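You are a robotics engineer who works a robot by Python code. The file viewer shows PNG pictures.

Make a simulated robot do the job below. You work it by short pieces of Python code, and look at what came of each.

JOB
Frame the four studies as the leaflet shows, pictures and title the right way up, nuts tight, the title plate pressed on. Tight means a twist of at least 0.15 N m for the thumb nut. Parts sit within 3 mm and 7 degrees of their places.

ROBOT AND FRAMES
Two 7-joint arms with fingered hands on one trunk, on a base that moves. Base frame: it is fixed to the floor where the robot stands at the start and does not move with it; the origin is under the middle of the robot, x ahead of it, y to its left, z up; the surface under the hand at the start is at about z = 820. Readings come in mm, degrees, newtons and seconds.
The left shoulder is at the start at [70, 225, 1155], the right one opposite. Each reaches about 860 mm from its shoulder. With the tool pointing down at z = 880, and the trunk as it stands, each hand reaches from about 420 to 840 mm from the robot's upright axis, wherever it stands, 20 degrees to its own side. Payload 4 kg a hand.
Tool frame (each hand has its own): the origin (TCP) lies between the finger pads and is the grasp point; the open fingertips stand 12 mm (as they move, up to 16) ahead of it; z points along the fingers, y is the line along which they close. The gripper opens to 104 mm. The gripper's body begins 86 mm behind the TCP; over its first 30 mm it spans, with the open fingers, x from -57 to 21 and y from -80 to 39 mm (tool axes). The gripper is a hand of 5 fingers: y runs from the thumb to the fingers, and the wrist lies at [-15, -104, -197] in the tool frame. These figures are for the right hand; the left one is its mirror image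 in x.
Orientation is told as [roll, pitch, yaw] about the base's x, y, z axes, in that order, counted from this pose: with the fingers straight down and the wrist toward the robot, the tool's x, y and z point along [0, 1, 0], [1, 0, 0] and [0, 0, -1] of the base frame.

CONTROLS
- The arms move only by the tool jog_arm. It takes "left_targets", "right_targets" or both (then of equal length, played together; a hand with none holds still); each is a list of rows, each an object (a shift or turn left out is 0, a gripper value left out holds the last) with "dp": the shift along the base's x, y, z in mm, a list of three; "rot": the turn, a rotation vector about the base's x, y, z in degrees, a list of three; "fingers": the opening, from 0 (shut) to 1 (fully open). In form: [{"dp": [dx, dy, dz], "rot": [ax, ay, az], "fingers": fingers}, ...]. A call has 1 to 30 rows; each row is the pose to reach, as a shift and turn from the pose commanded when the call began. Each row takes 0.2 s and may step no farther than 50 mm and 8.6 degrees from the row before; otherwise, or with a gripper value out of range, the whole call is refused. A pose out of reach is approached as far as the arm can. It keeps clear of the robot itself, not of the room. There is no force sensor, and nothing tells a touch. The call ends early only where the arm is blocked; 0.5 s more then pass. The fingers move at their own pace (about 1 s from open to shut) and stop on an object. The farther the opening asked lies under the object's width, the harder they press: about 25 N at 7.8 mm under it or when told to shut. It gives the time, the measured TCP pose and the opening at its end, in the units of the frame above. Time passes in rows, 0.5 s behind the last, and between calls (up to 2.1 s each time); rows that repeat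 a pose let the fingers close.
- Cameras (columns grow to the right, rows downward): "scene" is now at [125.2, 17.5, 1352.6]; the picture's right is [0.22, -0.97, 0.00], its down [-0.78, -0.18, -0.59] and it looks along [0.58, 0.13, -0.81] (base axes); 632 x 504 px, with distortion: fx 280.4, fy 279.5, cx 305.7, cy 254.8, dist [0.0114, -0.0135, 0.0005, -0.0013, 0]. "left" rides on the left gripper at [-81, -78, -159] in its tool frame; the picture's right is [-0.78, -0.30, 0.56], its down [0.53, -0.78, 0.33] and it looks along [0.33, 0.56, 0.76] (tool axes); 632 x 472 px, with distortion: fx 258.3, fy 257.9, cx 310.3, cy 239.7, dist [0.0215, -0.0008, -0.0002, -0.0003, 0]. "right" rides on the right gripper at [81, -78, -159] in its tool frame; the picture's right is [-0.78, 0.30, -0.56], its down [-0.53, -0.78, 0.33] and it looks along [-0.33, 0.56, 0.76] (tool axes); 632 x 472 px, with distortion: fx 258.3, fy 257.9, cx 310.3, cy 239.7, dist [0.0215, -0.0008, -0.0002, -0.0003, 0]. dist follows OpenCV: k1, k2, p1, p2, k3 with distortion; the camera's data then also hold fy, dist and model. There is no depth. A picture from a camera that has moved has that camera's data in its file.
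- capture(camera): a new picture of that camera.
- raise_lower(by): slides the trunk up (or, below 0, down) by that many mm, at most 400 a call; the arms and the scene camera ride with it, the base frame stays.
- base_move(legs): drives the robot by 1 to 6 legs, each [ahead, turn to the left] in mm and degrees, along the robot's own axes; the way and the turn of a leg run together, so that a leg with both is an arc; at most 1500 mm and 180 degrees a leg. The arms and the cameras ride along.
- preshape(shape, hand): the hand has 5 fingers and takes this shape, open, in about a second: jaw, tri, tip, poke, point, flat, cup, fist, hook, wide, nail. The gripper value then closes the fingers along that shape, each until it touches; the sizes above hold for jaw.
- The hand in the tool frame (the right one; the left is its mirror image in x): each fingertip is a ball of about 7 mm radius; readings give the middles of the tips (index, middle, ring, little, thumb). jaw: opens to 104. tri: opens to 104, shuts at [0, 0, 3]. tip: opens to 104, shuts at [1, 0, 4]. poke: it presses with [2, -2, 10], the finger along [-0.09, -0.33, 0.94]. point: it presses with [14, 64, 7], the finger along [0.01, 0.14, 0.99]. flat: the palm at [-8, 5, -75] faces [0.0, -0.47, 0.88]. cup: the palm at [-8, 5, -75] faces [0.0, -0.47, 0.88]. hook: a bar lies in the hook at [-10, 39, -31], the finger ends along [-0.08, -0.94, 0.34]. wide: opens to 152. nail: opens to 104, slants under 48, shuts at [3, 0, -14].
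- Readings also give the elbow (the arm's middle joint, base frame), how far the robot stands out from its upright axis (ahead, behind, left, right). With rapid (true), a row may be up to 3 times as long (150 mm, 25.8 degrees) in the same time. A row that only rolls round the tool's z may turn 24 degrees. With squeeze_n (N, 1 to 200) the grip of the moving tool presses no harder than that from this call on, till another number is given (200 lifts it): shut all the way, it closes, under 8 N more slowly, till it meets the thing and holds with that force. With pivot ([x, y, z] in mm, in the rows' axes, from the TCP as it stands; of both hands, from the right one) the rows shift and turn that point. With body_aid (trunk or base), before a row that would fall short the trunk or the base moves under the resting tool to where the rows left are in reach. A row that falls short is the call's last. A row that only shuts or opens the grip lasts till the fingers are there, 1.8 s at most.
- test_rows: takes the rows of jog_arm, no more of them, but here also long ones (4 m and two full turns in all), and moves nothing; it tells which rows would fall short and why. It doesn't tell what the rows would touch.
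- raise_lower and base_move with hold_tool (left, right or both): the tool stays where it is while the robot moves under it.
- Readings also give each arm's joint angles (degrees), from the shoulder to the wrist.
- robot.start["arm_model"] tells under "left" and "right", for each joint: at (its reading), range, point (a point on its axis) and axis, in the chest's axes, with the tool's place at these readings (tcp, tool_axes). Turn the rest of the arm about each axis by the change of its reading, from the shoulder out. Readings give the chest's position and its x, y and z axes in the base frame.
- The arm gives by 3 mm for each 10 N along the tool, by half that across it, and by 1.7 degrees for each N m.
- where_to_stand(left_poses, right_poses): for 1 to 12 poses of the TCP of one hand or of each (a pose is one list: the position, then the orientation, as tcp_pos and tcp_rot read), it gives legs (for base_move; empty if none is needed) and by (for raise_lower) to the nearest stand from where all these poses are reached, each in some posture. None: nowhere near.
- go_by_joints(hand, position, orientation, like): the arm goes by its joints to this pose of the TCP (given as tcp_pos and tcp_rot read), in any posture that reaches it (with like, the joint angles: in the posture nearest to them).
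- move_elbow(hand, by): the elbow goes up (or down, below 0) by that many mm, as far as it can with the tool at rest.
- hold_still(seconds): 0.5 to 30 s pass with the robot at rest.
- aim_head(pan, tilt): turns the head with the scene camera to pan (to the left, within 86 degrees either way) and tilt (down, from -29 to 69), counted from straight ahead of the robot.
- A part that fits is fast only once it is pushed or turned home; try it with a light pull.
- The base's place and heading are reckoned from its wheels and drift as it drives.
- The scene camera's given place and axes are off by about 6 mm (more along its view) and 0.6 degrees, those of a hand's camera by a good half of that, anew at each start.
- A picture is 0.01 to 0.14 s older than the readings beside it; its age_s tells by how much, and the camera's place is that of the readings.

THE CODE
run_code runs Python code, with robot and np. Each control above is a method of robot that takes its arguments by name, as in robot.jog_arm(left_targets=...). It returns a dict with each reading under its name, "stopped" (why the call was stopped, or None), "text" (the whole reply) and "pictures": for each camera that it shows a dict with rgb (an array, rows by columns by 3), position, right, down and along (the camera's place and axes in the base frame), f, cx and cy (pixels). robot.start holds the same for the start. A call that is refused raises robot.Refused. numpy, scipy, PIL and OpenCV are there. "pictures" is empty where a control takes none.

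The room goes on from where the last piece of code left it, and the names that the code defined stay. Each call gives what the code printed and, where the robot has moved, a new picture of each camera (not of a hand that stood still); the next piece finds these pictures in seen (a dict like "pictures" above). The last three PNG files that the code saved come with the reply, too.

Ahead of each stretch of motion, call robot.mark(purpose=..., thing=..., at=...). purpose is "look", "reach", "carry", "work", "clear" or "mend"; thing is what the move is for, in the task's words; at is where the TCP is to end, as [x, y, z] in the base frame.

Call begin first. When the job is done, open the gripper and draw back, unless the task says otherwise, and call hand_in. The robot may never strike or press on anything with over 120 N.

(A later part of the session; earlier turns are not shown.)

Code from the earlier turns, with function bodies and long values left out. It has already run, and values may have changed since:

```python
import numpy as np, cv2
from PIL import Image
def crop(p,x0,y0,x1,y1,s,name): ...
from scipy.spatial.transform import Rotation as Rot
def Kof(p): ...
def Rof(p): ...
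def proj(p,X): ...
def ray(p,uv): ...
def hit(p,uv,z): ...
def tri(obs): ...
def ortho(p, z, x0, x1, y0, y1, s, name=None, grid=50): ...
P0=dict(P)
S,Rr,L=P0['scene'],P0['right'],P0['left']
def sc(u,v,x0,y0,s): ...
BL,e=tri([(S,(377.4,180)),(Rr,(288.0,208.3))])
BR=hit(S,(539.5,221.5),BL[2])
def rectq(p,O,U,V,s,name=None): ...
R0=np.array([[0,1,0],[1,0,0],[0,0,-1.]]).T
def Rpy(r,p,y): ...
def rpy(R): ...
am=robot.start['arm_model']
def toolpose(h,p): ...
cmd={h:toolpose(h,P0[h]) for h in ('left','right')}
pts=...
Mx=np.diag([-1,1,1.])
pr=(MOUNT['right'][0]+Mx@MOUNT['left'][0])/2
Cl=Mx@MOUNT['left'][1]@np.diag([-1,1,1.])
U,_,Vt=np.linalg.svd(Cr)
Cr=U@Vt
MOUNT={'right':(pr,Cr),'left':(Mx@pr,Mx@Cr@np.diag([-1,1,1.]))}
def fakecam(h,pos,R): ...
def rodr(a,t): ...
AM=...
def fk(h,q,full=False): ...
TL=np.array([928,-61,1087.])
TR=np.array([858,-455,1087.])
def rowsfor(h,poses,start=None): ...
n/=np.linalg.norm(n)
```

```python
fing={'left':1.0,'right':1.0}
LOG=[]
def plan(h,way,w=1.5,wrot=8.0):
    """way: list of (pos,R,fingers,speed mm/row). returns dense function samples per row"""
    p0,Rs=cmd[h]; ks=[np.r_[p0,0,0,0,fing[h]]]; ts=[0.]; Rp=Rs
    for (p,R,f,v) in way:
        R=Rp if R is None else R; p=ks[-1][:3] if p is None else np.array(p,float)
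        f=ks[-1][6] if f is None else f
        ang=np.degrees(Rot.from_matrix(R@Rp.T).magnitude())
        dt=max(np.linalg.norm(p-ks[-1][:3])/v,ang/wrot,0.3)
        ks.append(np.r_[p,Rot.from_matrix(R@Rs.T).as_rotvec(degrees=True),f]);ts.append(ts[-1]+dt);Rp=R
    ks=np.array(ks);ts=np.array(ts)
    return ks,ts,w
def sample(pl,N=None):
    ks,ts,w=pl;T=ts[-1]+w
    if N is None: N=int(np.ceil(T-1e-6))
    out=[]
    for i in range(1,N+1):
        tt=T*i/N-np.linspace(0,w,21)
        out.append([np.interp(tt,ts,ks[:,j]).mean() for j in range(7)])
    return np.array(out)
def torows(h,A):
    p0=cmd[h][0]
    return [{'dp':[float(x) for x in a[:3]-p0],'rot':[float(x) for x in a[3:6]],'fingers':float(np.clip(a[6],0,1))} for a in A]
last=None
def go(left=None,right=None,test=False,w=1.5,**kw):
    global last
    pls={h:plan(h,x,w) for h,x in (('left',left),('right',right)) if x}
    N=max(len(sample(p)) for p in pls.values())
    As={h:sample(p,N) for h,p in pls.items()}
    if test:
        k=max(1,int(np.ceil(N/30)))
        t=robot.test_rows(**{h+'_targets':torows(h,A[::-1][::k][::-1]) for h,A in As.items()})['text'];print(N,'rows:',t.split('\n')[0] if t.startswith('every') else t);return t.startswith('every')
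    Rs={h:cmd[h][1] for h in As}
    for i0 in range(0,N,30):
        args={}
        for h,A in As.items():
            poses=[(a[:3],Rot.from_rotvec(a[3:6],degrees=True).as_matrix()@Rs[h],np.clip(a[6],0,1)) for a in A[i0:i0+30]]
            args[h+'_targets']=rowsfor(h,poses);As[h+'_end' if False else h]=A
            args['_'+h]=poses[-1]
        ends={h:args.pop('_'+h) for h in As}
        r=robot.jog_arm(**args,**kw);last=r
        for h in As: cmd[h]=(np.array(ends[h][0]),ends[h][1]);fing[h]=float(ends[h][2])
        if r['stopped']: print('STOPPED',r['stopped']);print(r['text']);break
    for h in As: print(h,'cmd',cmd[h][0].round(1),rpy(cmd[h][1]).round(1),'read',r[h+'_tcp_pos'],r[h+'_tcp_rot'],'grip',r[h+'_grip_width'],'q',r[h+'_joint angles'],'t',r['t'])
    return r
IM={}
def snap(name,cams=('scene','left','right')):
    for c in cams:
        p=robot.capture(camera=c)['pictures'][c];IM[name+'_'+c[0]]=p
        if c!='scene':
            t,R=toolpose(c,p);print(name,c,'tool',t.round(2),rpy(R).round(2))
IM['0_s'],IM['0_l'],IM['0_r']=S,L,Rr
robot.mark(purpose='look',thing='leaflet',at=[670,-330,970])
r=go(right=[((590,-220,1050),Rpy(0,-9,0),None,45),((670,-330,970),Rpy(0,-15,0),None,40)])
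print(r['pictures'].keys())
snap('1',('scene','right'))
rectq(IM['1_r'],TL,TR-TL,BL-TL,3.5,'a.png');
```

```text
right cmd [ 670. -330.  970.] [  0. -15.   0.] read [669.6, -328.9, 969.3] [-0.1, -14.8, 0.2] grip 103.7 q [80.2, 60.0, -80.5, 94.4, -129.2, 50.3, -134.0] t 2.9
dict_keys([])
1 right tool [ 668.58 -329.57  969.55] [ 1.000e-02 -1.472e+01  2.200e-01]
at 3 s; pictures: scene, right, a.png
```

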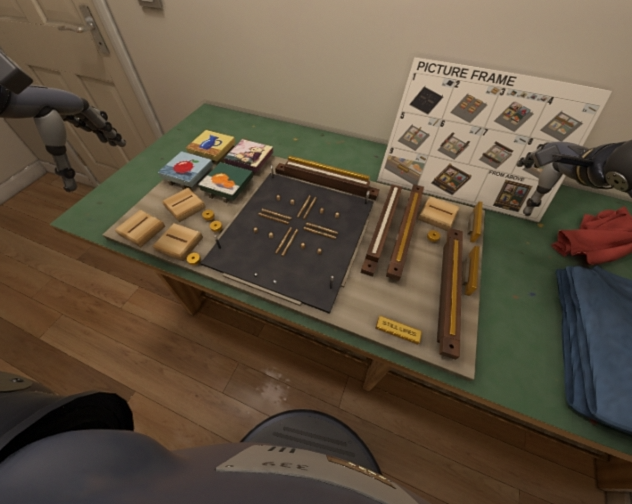

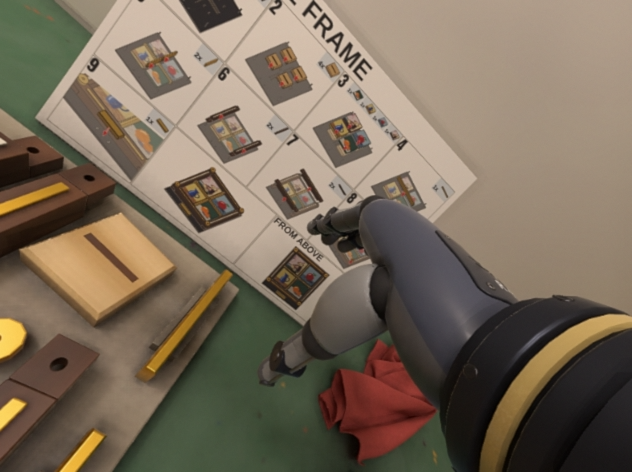

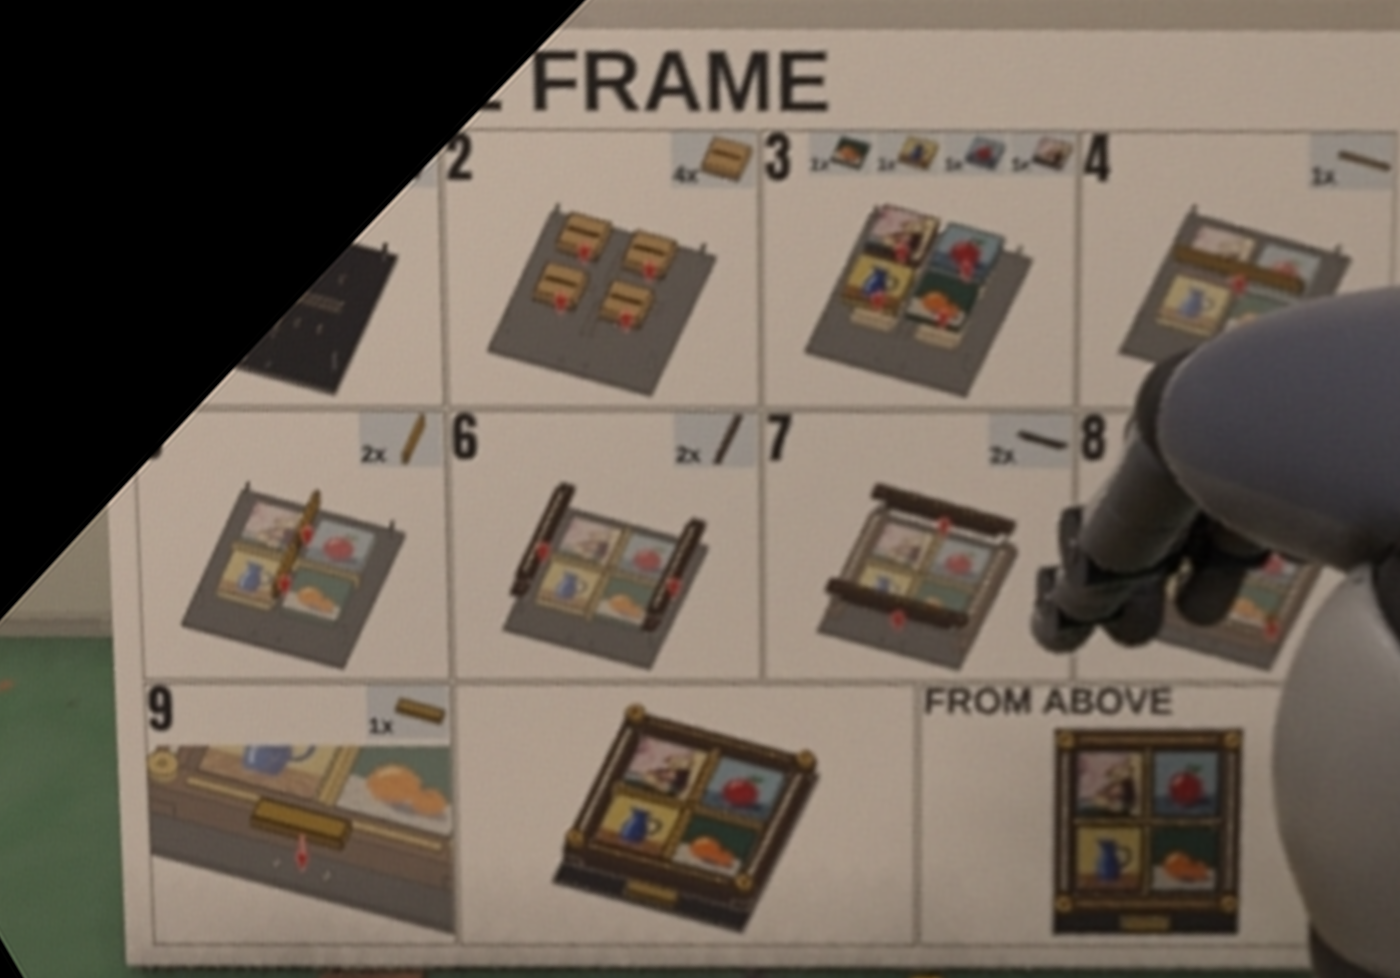

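```python
def avgcap(c,n=6):
    ps=[robot.capture(camera=c)['pictures'][c] for i in range(n)]
    p=dict(ps[-1]);p['rgb']=np.mean([q['rgb'] for q in ps],0).round().astype(np.uint8);return p
IM['1_r']=avgcap('right');IM['1_s']=avgcap('scene');IM['1_l']=avgcap('left')
im=rectq(IM['1_r'],TL,TR-TL,BL-TL,7)
g=lambda a:(255*np.clip(a/200.,0,1)**0.8).astype(np.uint8)
Image.fromarray(g(im[1360:1900,1000:2560])).save('a.png')
Image.fromarray(g(im[250:1360,880:2200])).save('b.png')
crop(IM['1_r'],0,120,260,472,4,'c.png')
for c in ('left','right'): print(c,toolpose(c,IM['1_'+c[0]])[0])
print(IM['1_s']['position'])
```

```text
left [ 432.37059509  430.79520716 1075.15761815]
right [ 668.57934467 -329.57402766  969.55279578]
[ 125.1   17.4 1353.1]
at 3 s; pictures: a.png, b.png, c.png
```

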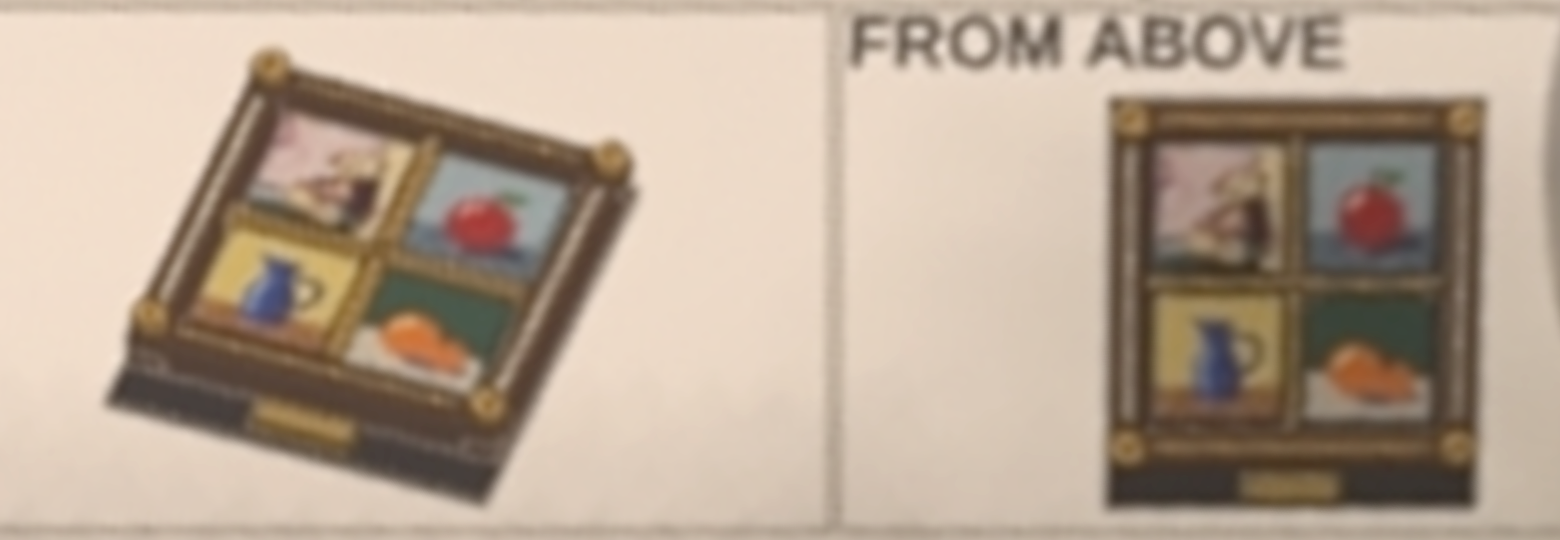

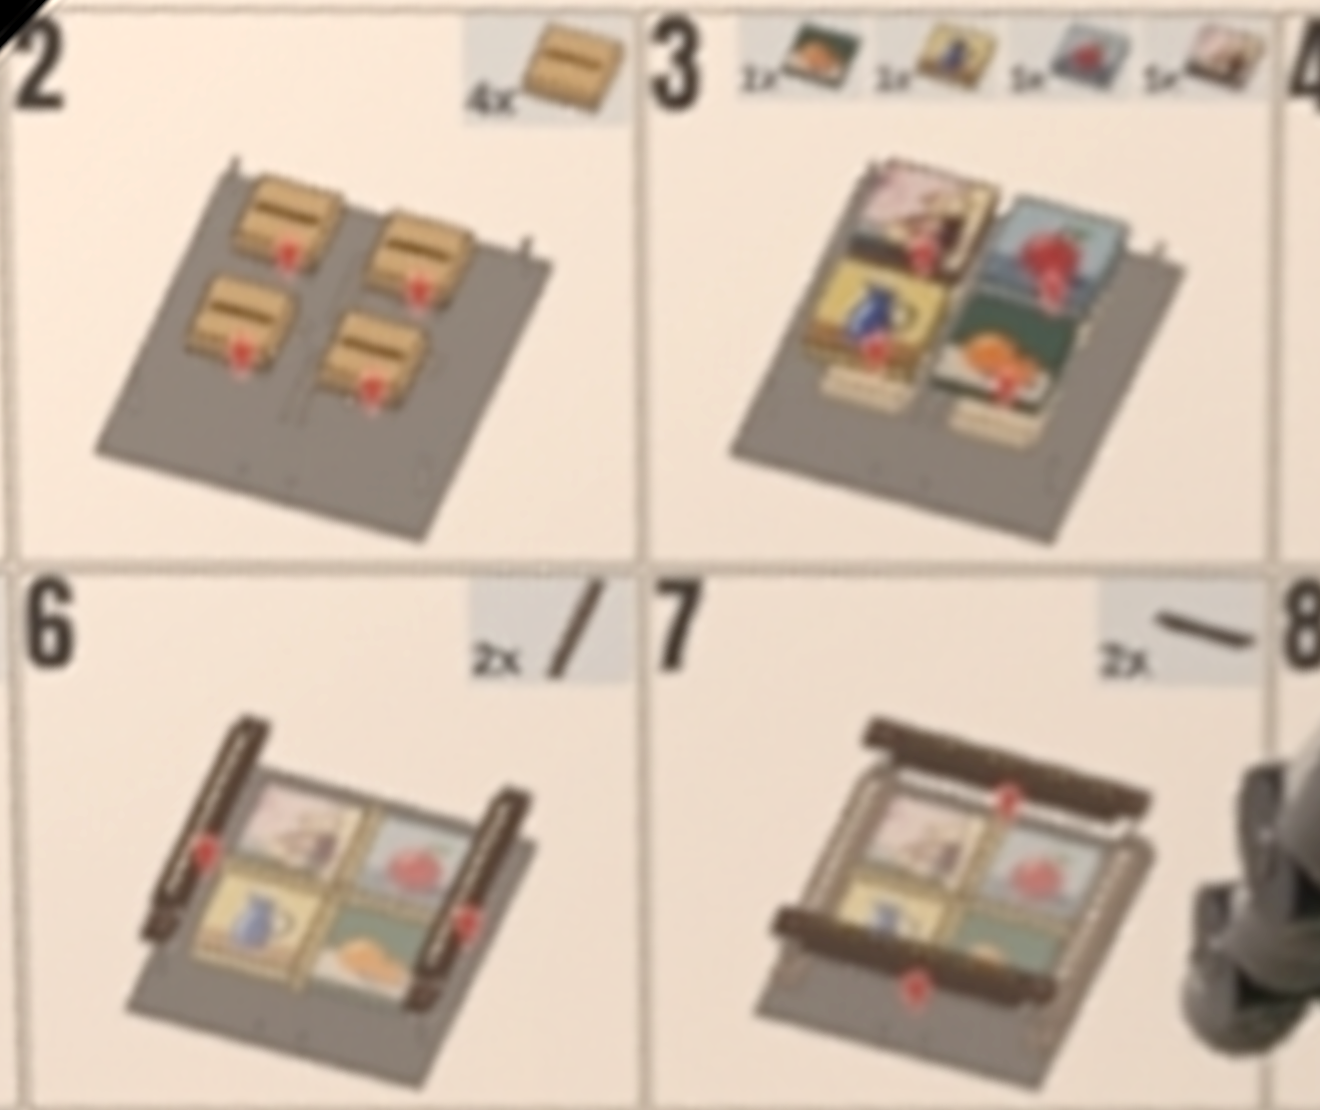

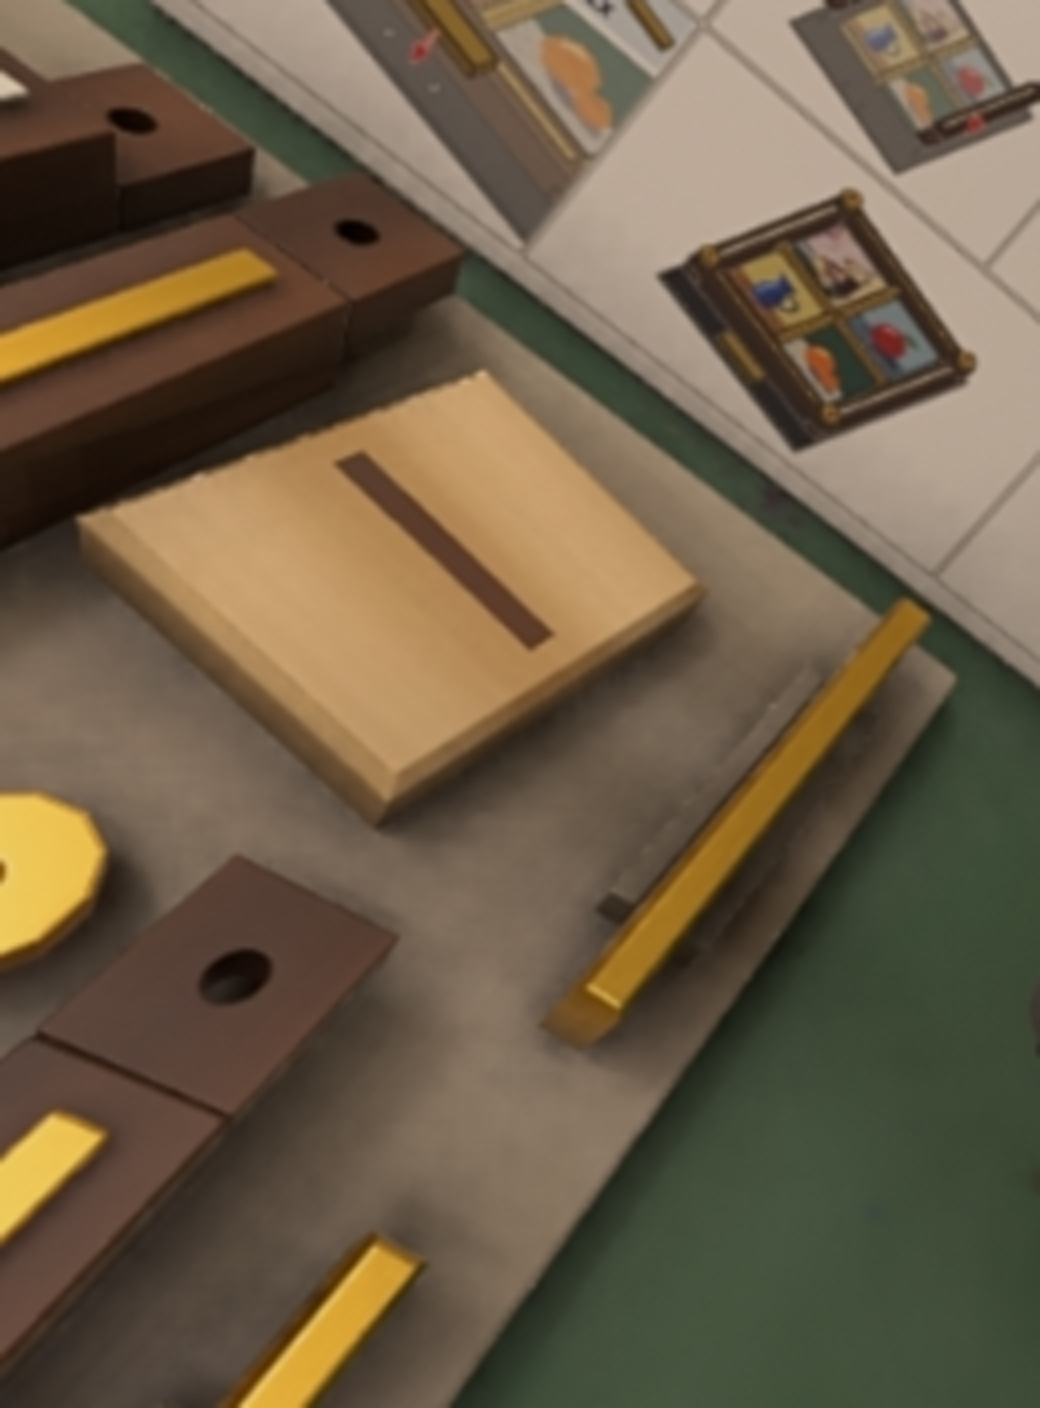

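```python
print(last['left_tcp_pos'],last['chest position'],last['robot x, y, heading'])
Lp=[[797,457,878,0,0,-10],[775,335,878,0,0,-10],[420,335,858,0,0,-10],[455,380,858,0,0,-10],[489,110,865,0,0,-10],[460,290,890,0,0,-90],[460,290,890,0,0,20],[590,272,875,0,0,-100],[570,420,858,0,0,-100]]
Rp=[[358,-105,852,0,0,-10],[398,165,860,0,0,-10],[640,-275,865,0,0,80],[470,-210,870,0,0,80],[437,165,875,0,0,-10],[417,33,890,0,0,90],[417,33,890,0,0,-20],[765,105,865,0,0,-10],[508,153,875,0,0,80]]
print(robot.where_to_stand(left_poses=Lp,right_poses=Rp)['text'])
print(robot.where_to_stand(left_poses=Lp)['text'])
print(robot.where_to_stand(left_poses=Lp,right_poses=Rp[2:])['text'])
for uv in [(192,313),(368,392),(245,437),(300,409),(380,470)]: print(uv,hit(S,uv,0).round(),hit(S,uv,200).round())
for uv in [(52,224),(300,333),(632,447)]: print(uv,hit(S,uv,835).round())
crop(IM['1_s'],140,250,632,504,2.5,'a.png')
```

```text
[433.4, 430.4, 1075.1] [0.1, 0.2, 1154.9] [-0.2, 1.7, 0.2]
legs: [[0.0, 18.4], [237.2, 0.0], [0.0, -18.4]]
by: 200.0
legs: [[0.0, 33.7], [270.4, 0.0], [0.0, -33.7]]
by: 200.0
legs: [[0.0, 18.4], [237.2, 0.0], [0.0, -18.4]]
by: 200.0
(192, 313) [598. 730.   0.] [528. 625. 200.]
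(368, 392) [ 426. -195.    0.] [ 381. -163.  200.]
(245, 437) [148. 273.   0.] [145. 236. 200.]
(300, 409) [295.  81.   0.] [270.  71. 200.]
(380, 470) [ 162. -266.    0.] [ 157. -224.  200.]
(52, 224) [448. 739. 835.]
(300, 333) [314.  72. 835.]
(632, 447) [ 249. -476.  835.]
at 3 s; pictures: scene, a.png
```

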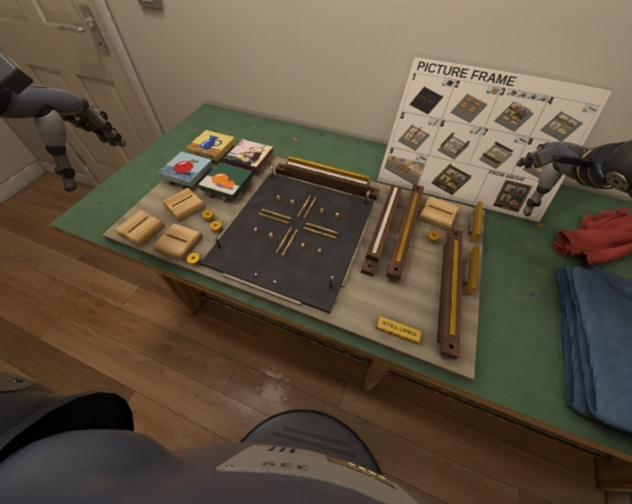

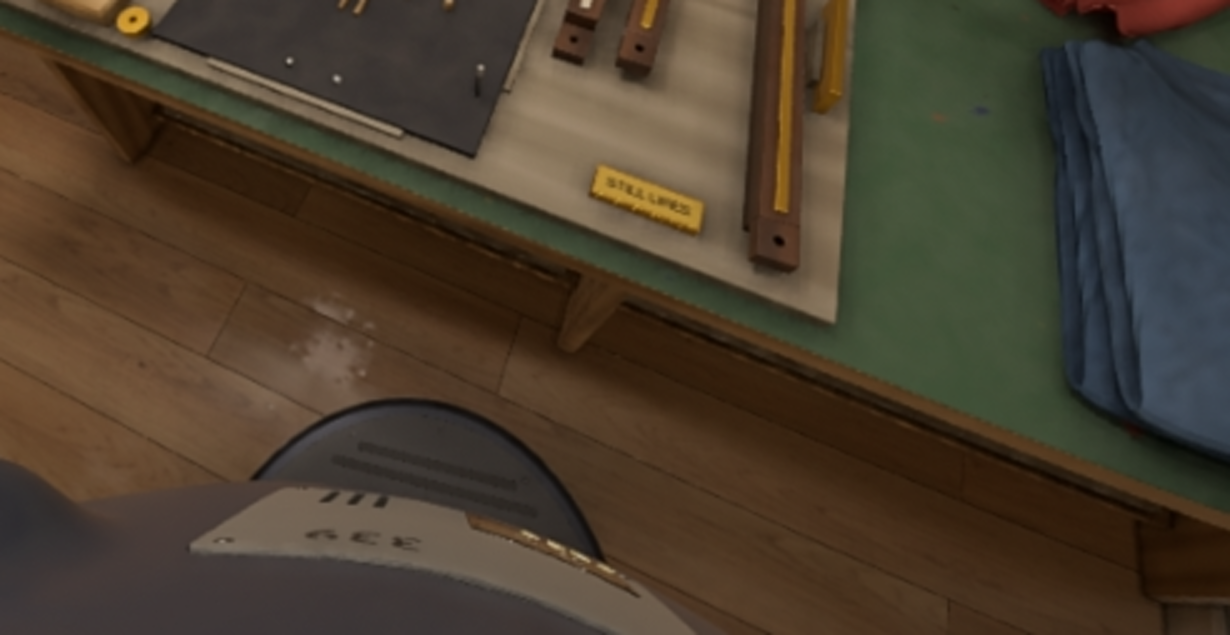

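```python
def ik(h,p,R,q0,iters=60):
    m=AM[h];q=np.array(q0,float);mid=m['rng'].mean(1);half=(m['rng'][:,1]-m['rng'][:,0])/2
    for it in range(iters):
        pp,RR,ps,ax=fk(h,q,True)
        e=np.r_[(p-pp)/200,Rot.from_matrix(R@RR.T).as_rotvec()]
        J=np.vstack([np.cross(ax,pp-ps).T/200,ax.T])
        Ji=J.T@np.linalg.inv(J@J.T+1e-3*np.eye(6))
        u=(q-mid)/half;gq=-0.25*u**5
        dq=Ji@e+(np.eye(7)-Ji@J)@gq*(it<iters-8)
        dq*=min(1,0.3/np.abs(dq).max());q=np.clip(q+np.degrees(dq),m['rng'][:,0],m['rng'][:,1])
    pp,RR=fk(h,q);err=np.linalg.norm(pp-p)+200*Rot.from_matrix(R@RR.T).magnitude()
    return q,err,np.min(np.minimum(q-m['rng'][:,0],m['rng'][:,1]-q))
qL=np.array(last['left_joint angles']);qR=np.array(last['right_joint angles'])
Lp2=Lp+[[622,205,865,0,0,-10],[603,90,865,0,0,-10],[603,90,865,0,0,-100],[720,248,890,0,0,-100],[720,248,890,0,0,20],[660,352,865,0,0,-100],[685,468,865,0,0,-100]]
Rp2=Rp+[[675,-10,890,0,0,100],[675,-10,890,0,0,-20],[590,272,875,0,0,80],[670,-180,855,0,0,-17],[697,120,875,0,0,-10]]
for fx,dz in [(100,0),(120,50),(120,100),(140,100),(140,150)]:
    out=[]
    for h,PP,q0 in (('left',Lp2,qL),('right',Rp2,qR)):
        o=[]
        for x in PP:
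            q,e,mg=ik(h,np.array(x[:3])-[fx,0,1155+dz],Rpy(*x[3:]),q0)
            o.append(int(mg) if e<3 else -1)
        out.append(o)
    print(fx,dz,out)
```

```text
100 0 [[48, 49, -1, 8, 2, 24, -1, 31, 23, 25, 25, 39, 23, 31, 22, -1], [-1, -1, -1, -1, 0, 14, 12, 11, 14, -1, 34, -1, 28, 14]]
120 50 [[52, 53, 1, 10, 4, 23, -1, 34, 26, 25, 24, 42, 27, 32, 25, -1], [-1, -1, -1, -1, -1, 14, 8, 12, 26, -1, 33, -1, 20, 14]]
120 100 [[46, 58, 8, 16, 10, 27, 0, 36, 28, 30, 29, 43, 28, 35, 27, -1], [-1, -1, -1, -1, 0, 19, 9, 9, 24, -1, 32, -1, 15, 13]]
140 100 [[54, 57, 6, 14, 7, 24, -1, 37, 29, 26, 26, 44, 30, 34, 28, 5], [-1, -1, -1, -1, -1, 16, 7, 12, 26, -1, 31, -1, 13, 14]]
140 150 [[46, 60, 14, 21, 15, 30, 5, 38, 30, 32, 32, 45, 31, 39, 30, -1], [-1, -1, -1, -1, 0, 21, 9, 9, 25, -1, 26, -1, 8, 12]]
at 3 s; pictures: none, as the robot has not moved
```

```python
print(fk('right',[0]*7,True)[3].round(2));print(fk('left',[0]*7,True)[3].round(2))
def flip(q):
    q=np.array(q,float);q[4]+=180 if q[4]<0 else -180;q[5]*=-1;q[6]+=180 if q[6]<0 else -180;return q
print(flip(qR))
for fx,dz in [(120,100),(130,150),(150,200)]:
    for h,PP,q0 in (('left',Lp2,qL),('right',Rp2,qR),('right',Rp2,flip(qR)),('right',Rp2,[17,71,-21,119,-74,-98,-21]),('right',Rp2,[17,71,21,119,74,-98,21])):
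        o=[]
        for x in PP:
            q,e,mg=ik(h,np.array(x[:3])-[fx,0,1155+dz],Rpy(*x[3:]),q0)
            o.append(int(mg) if e<3 else -1)
        print(fx,dz,h,o,q.round())
```

```text
[[ 0. -1. -0.]
 [-1.  0. -0.]
 [ 0.  0. -1.]
 [ 0. -1. -0.]
 [ 0.  0. -1.]
 [ 0. -1. -0.]
 [ 0.  0. -1.]]
[[ 0. -1. -0.]
 [ 1. -0.  0.]
 [-0. -0.  1.]
 [ 0. -1. -0.]
 [-0. -0.  1.]
 [ 0. -1. -0.]
 [-0. -0.  1.]]
[ 80.2  60.  -80.5  94.4  50.8 -50.3  46. ]
120 100 left [46, 58, 8, 16, 10, 27, 0, 36, 28, 30, 29, 43, 28, 35, 27, -1] [  70.   32.  -37.    2.   73. -100. -134.]
120 100 right [-1, -1, -1, -1, 0, 19, 9, 9, 24, -1, 32, -1, 15, 13] [  79.  -10. -111.   65. -131.   71.  -79.]
120 100 right [2, 3, 51, 22, 1, 19, 1, 10, 32, 41, 24, 7, 36, 15] [ 62.  -7. -84.  65.  24. -82.  85.]
120 100 right [2, 2, 40, 22, 1, 19, 9, 9, 28, 37, 18, 6, 30, 13] [ 53.  -9. -71.  65.  11. -85.  77.]
120 100 right [2, 2, 42, 22, 3, 19, 9, 10, 31, 40, 19, 7, 31, 15] [ 59.  -8. -80.  65.  20. -83.  83.]
130 150 left [42, 59, 14, 22, 16, 31, 6, 38, 30, 34, 34, 45, 30, 40, 29, -1] [  65.   32.  -33.    2.   71.  -96. -137.]
130 150 right [-1, -1, -1, -1, 0, 22, 10, 7, 24, -1, 26, -1, 9, 11] [  73.  -11. -113.   60. -136.   68.  -77.]
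130 150 right [10, 7, 54, 26, 8, 23, 17, 8, 31, 40, 25, 5, 40, 14] [ 54.  -9. -82.  60.  15. -78.  84.]
130 150 right [10, 5, 42, 26, 5, 23, 14, 7, 27, 35, 23, 5, 35, 12] [ 48. -10. -71.  60.   5. -79.  77.]
130 150 right [10, 5, 44, 26, 5, 23, 14, 8, 30, 38, 23, 5, 37, 13] [ 52.  -9. -78.  60.  12. -79.  82.]
150 200 left [39, 56, 22, 29, 22, 35, 13, 40, 32, 38, 38, 47, 33, 45, 31, -1] [  59.   31.  -29.    2.   70.  -92. -140.]
150 200 right [-1, -1, -1, -1, 0, 15, 10, 5, 25, -1, 21, -1, 3, 10] [  67.  -13. -116.   57. -140.   66.  -74.]
150 200 right [18, 8, 58, 31, 8, 28, 20, 6, 31, 39, 28, 4, 44, 13] [ 47. -10. -80.  57.   8. -74.  85.]
150 200 right [18, 8, 46, 31, 7, 28, 18, 5, 26, 34, 24, 3, 36, 11] [ 42. -11. -71.  57.  -1. -74.  79.]
150 200 right [18, 8, 46, 31, 7, 28, 19, 6, 29, 37, 28, 4, 44, 12] [ 45. -10. -76.  57.   4. -74.  83.]
at 3 s; pictures: none, as the robot has not moved
```

```python
robot.mark(purpose='reach',thing='blocks (a stand that reaches all parts)',at=[670,-330,970])
r=robot.raise_lower(by=150,hold_tool='both');print(r['stopped'],r['left_tcp_pos'],r['right_tcp_pos'],r['chest position'])
IM['2_s']=avgcap('scene',3)
r=robot.base_move(legs=[[130,0]],hold_tool='right');last=r;print(r['text'])
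for c in ('scene','left','right'):
    IM['3_'+c[0]]=avgcap(c)
    if c!='scene':
        t,R=toolpose(c,IM['3_'+c[0]]);print(c,t.round(2),rpy(R).round(2))
```

```text
None [432.5, 430.2, 1074.8] [671.2, -328.6, 969.7] [1.2, 0.5, 1302.7]
t: 8.9
left_tcp_pos: [563.2, 429.1, 1074.9]
left_tcp_rot: [0.1, -0.1, -0.2]
left_grip_width: 103.4
left_shape: jaw
left_fingertips: [[-6.1, 58.3, 3.3], [10.9, 59.3, 4.5], [27.8, 59.5, -0.2], [43.7, 57.5, -19.2], [-0.6, -59.2, 2.3]]
left_joint angles: [-5.7, 51.9, 26.6, 122.9, 55.3, -87.4, 11.2]
left_elbow: [199.0, 488.3, 1108.9]
right_tcp_pos: [668.6, -330.9, 969.4]
right_tcp_rot: [-0.2, -14.9, 0.0]
right_grip_width: 103.7
right_shape: jaw
right_fingertips: [[6.9, 58.0, 2.7], [-10.5, 58.8, 4.6], [-28.4, 58.7, -0.2], [-42.9, 56.6, -18.8], [-0.4, -59.0, 1.9]]
right_joint angles: [48.9, 72.4, -75.2, 114.4, -163.5, 43.4, -106.8]
right_elbow: [290.1, -535.7, 1232.2]
trunk travel left (down, up): [-801.0, 139.0]
robot x, y, heading: [129.8, 0.9, -0.2]
stands out: [610.0, 270.0, 563.0, 605.0]
chest position: [129.5, -0.9, 1305.3]
chest axes: [[1.0, -0.0034, 0.0005], [0.0034, 1.0, 0.0], [-0.0005, 0.0, 1.0]]
head pan, tilt: [13.0, 53.6]
left [ 562.85  427.59 1075.34] [-0.14 -0.03 -0.04]
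right [ 666.36 -331.35  970.34] [  0.04 -14.79   0.09]
at 9 s; pictures: scene, left
```

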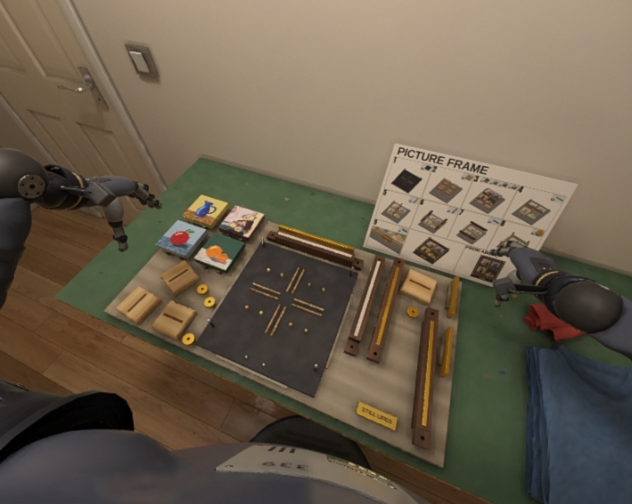

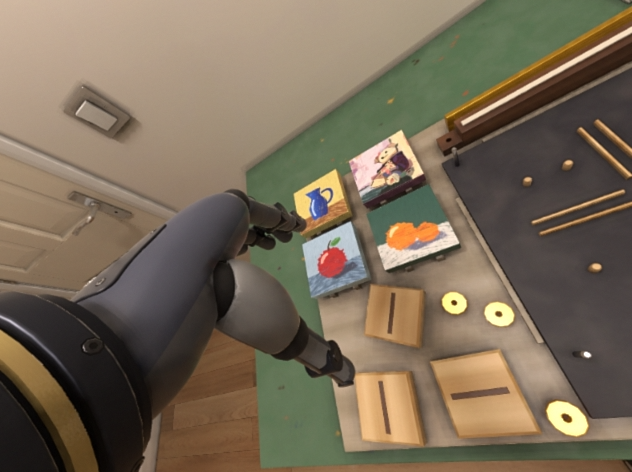

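```python
def resync(h,p=None):
    p=p or robot.capture(camera=h)['pictures'][h]
    cmd[h]=toolpose(h,p)
resync('left');resync('right')
CH=np.array([130,0,1305.])
qR=np.array(last['right_joint angles']);qL=np.array(last['left_joint angles'])
goal=np.array([640,-185,975.]);Rg=Rpy(0,0,-18)
qg,e,mg=ik('right',goal-CH,Rg,flip(qR));print(qg.round(1),e,mg)
for s in np.linspace(0,1,11):
    q=qR+(qg-qR)*s;p,R=fk('right',q);p=p+CH
    tips=np.array([[6,66,8],[-43,64,-19],[0,-66,8],[81,-78,-159]])@R.T+p
    print(round(s,1),p.round(),rpy(R).round(),'leaflet clr',((tips-BL)@n).min().round(),'zmin',tips[:,2].min().round())
```

```text
[ 60.   46.5 -80.  117.6  29.4 -87.5  88.9] 9.72921448957052e-14 26.40167178310007
0.0 [ 669. -329.  969.] [ -0. -15.   0.] leaflet clr 62.0 zmin 944.0
0.1 [ 653. -223.  985.] [ 37.   0. -13.] leaflet clr 90.0 zmin 974.0
0.2 [ 646. -145. 1042.] [ 69.  24. -15.] leaflet clr 129.0 zmin 985.0
0.3 [ 659. -109. 1113.] [110.  49.   0.] leaflet clr 164.0 zmin 1034.0
0.4 [ 688. -113. 1168.] [177.  55.  48.] leaflet clr 184.0 zmin 1104.0
0.5 [ 723. -140. 1189.] [-133.   34.   77.] leaflet clr 182.0 zmin 1094.0
0.6 [ 751. -172. 1171.] [-104.    6.   78.] leaflet clr 162.0 zmin 1064.0
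0.7 [ 759. -194. 1125.] [-75. -18.  64.] leaflet clr 129.0 zmin 1066.0
0.8 [ 742. -201. 1067.] [-41. -28.  35.] leaflet clr 97.0 zmin 1031.0
0.9 [ 701. -195. 1013.] [-12. -18.   5.] leaflet clr 82.0 zmin 985.0
1.0 [ 640. -185.  975.] [ -0.   0. -18.] leaflet clr 98.0 zmin 967.0
at 9 s; pictures: none, as the robot has not moved
```

```python
robot.mark(purpose='reach',thing='backing block (right)',at=[640,-185,975])
try:
    r=robot.go_by_joints(hand='right',position=[640,-185,975],orientation=[0,0,-18],like=[float(x) for x in qg]);last=r;print(r['text'])
    cmd['right']=(goal,Rg)
except robot.Refused as e: print('refused',e)
IM['4_r']=avgcap('right');t,R=toolpose('right',IM['4_r']);print(t.round(2),rpy(R).round(2))
```

```text
t: 13.8
left_tcp_pos: [563.6, 429.2, 1074.8]
left_tcp_rot: [0.1, -0.1, -0.2]
left_grip_width: 103.4
left_shape: jaw
left_fingertips: [[-6.1, 58.3, 3.3], [10.9, 59.3, 4.5], [27.8, 59.5, -0.2], [43.7, 57.5, -19.2], [-0.6, -59.2, 2.3]]
left_joint angles: [-5.6, 51.9, 26.6, 122.9, 55.3, -87.5, 11.3]
left_elbow: [199.0, 488.3, 1108.9]
right_tcp_pos: [640.6, -184.5, 974.9]
right_tcp_rot: [-0.1, 0.2, -18.2]
right_grip_width: 103.7
right_shape: jaw
right_fingertips: [[6.9, 58.0, 2.7], [-10.5, 58.8, 4.6], [-28.4, 58.7, -0.2], [-42.9, 56.6, -18.8], [-0.4, -59.0, 1.9]]
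right_joint angles: [60.7, 46.1, -80.7, 117.3, 29.7, -87.3, 89.2]
right_elbow: [409.8, -449.3, 1189.1]
trunk travel left (down, up): [-801.0, 139.0]
robot x, y, heading: [129.8, 0.9, -0.2]
stands out: [583.0, 270.0, 563.0, 517.0]
chest position: [130.5, -1.7, 1305.9]
chest axes: [[1.0, -0.0032, -0.0001], [0.0032, 1.0, 0.0], [0.0001, 0.0, 1.0]]
head pan, tilt: [13.0, 53.6]
[ 638.53 -185.26  975.95] [  0.13   0.2  -18.19]
at 14 s; pictures: scene, right
```

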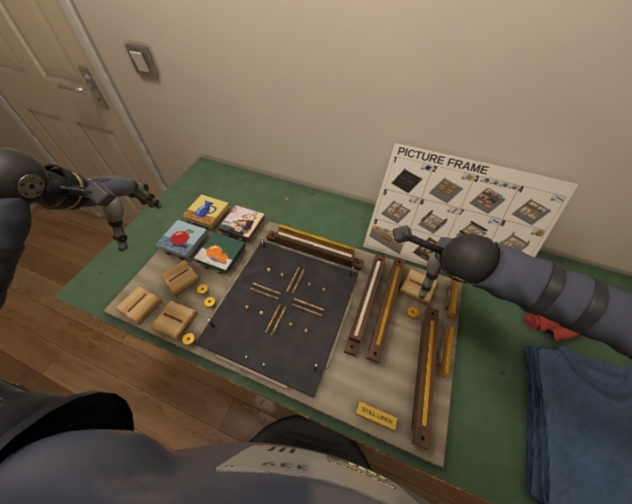

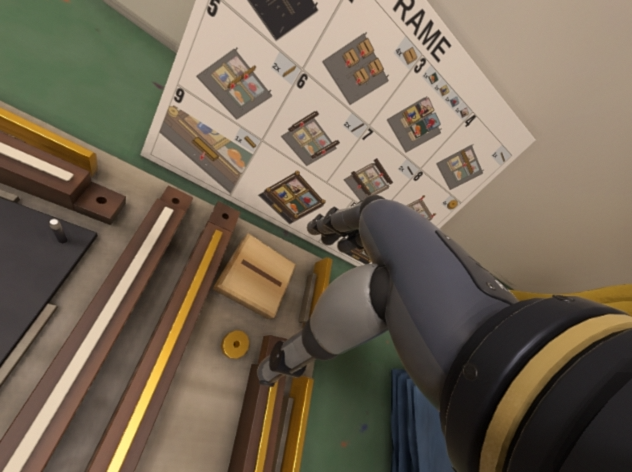

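```python
ortho(IM['3_l'],868,380,880,100,580,2.4,'a.png')
ortho(IM['4_r'],868,440,820,-330,80,2.8,'b.png')
ortho(IM['3_s'],868,300,880,-320,580,1.7,'c.png');
```

```text
at 14 s; pictures: a.png, b.png, c.png
```

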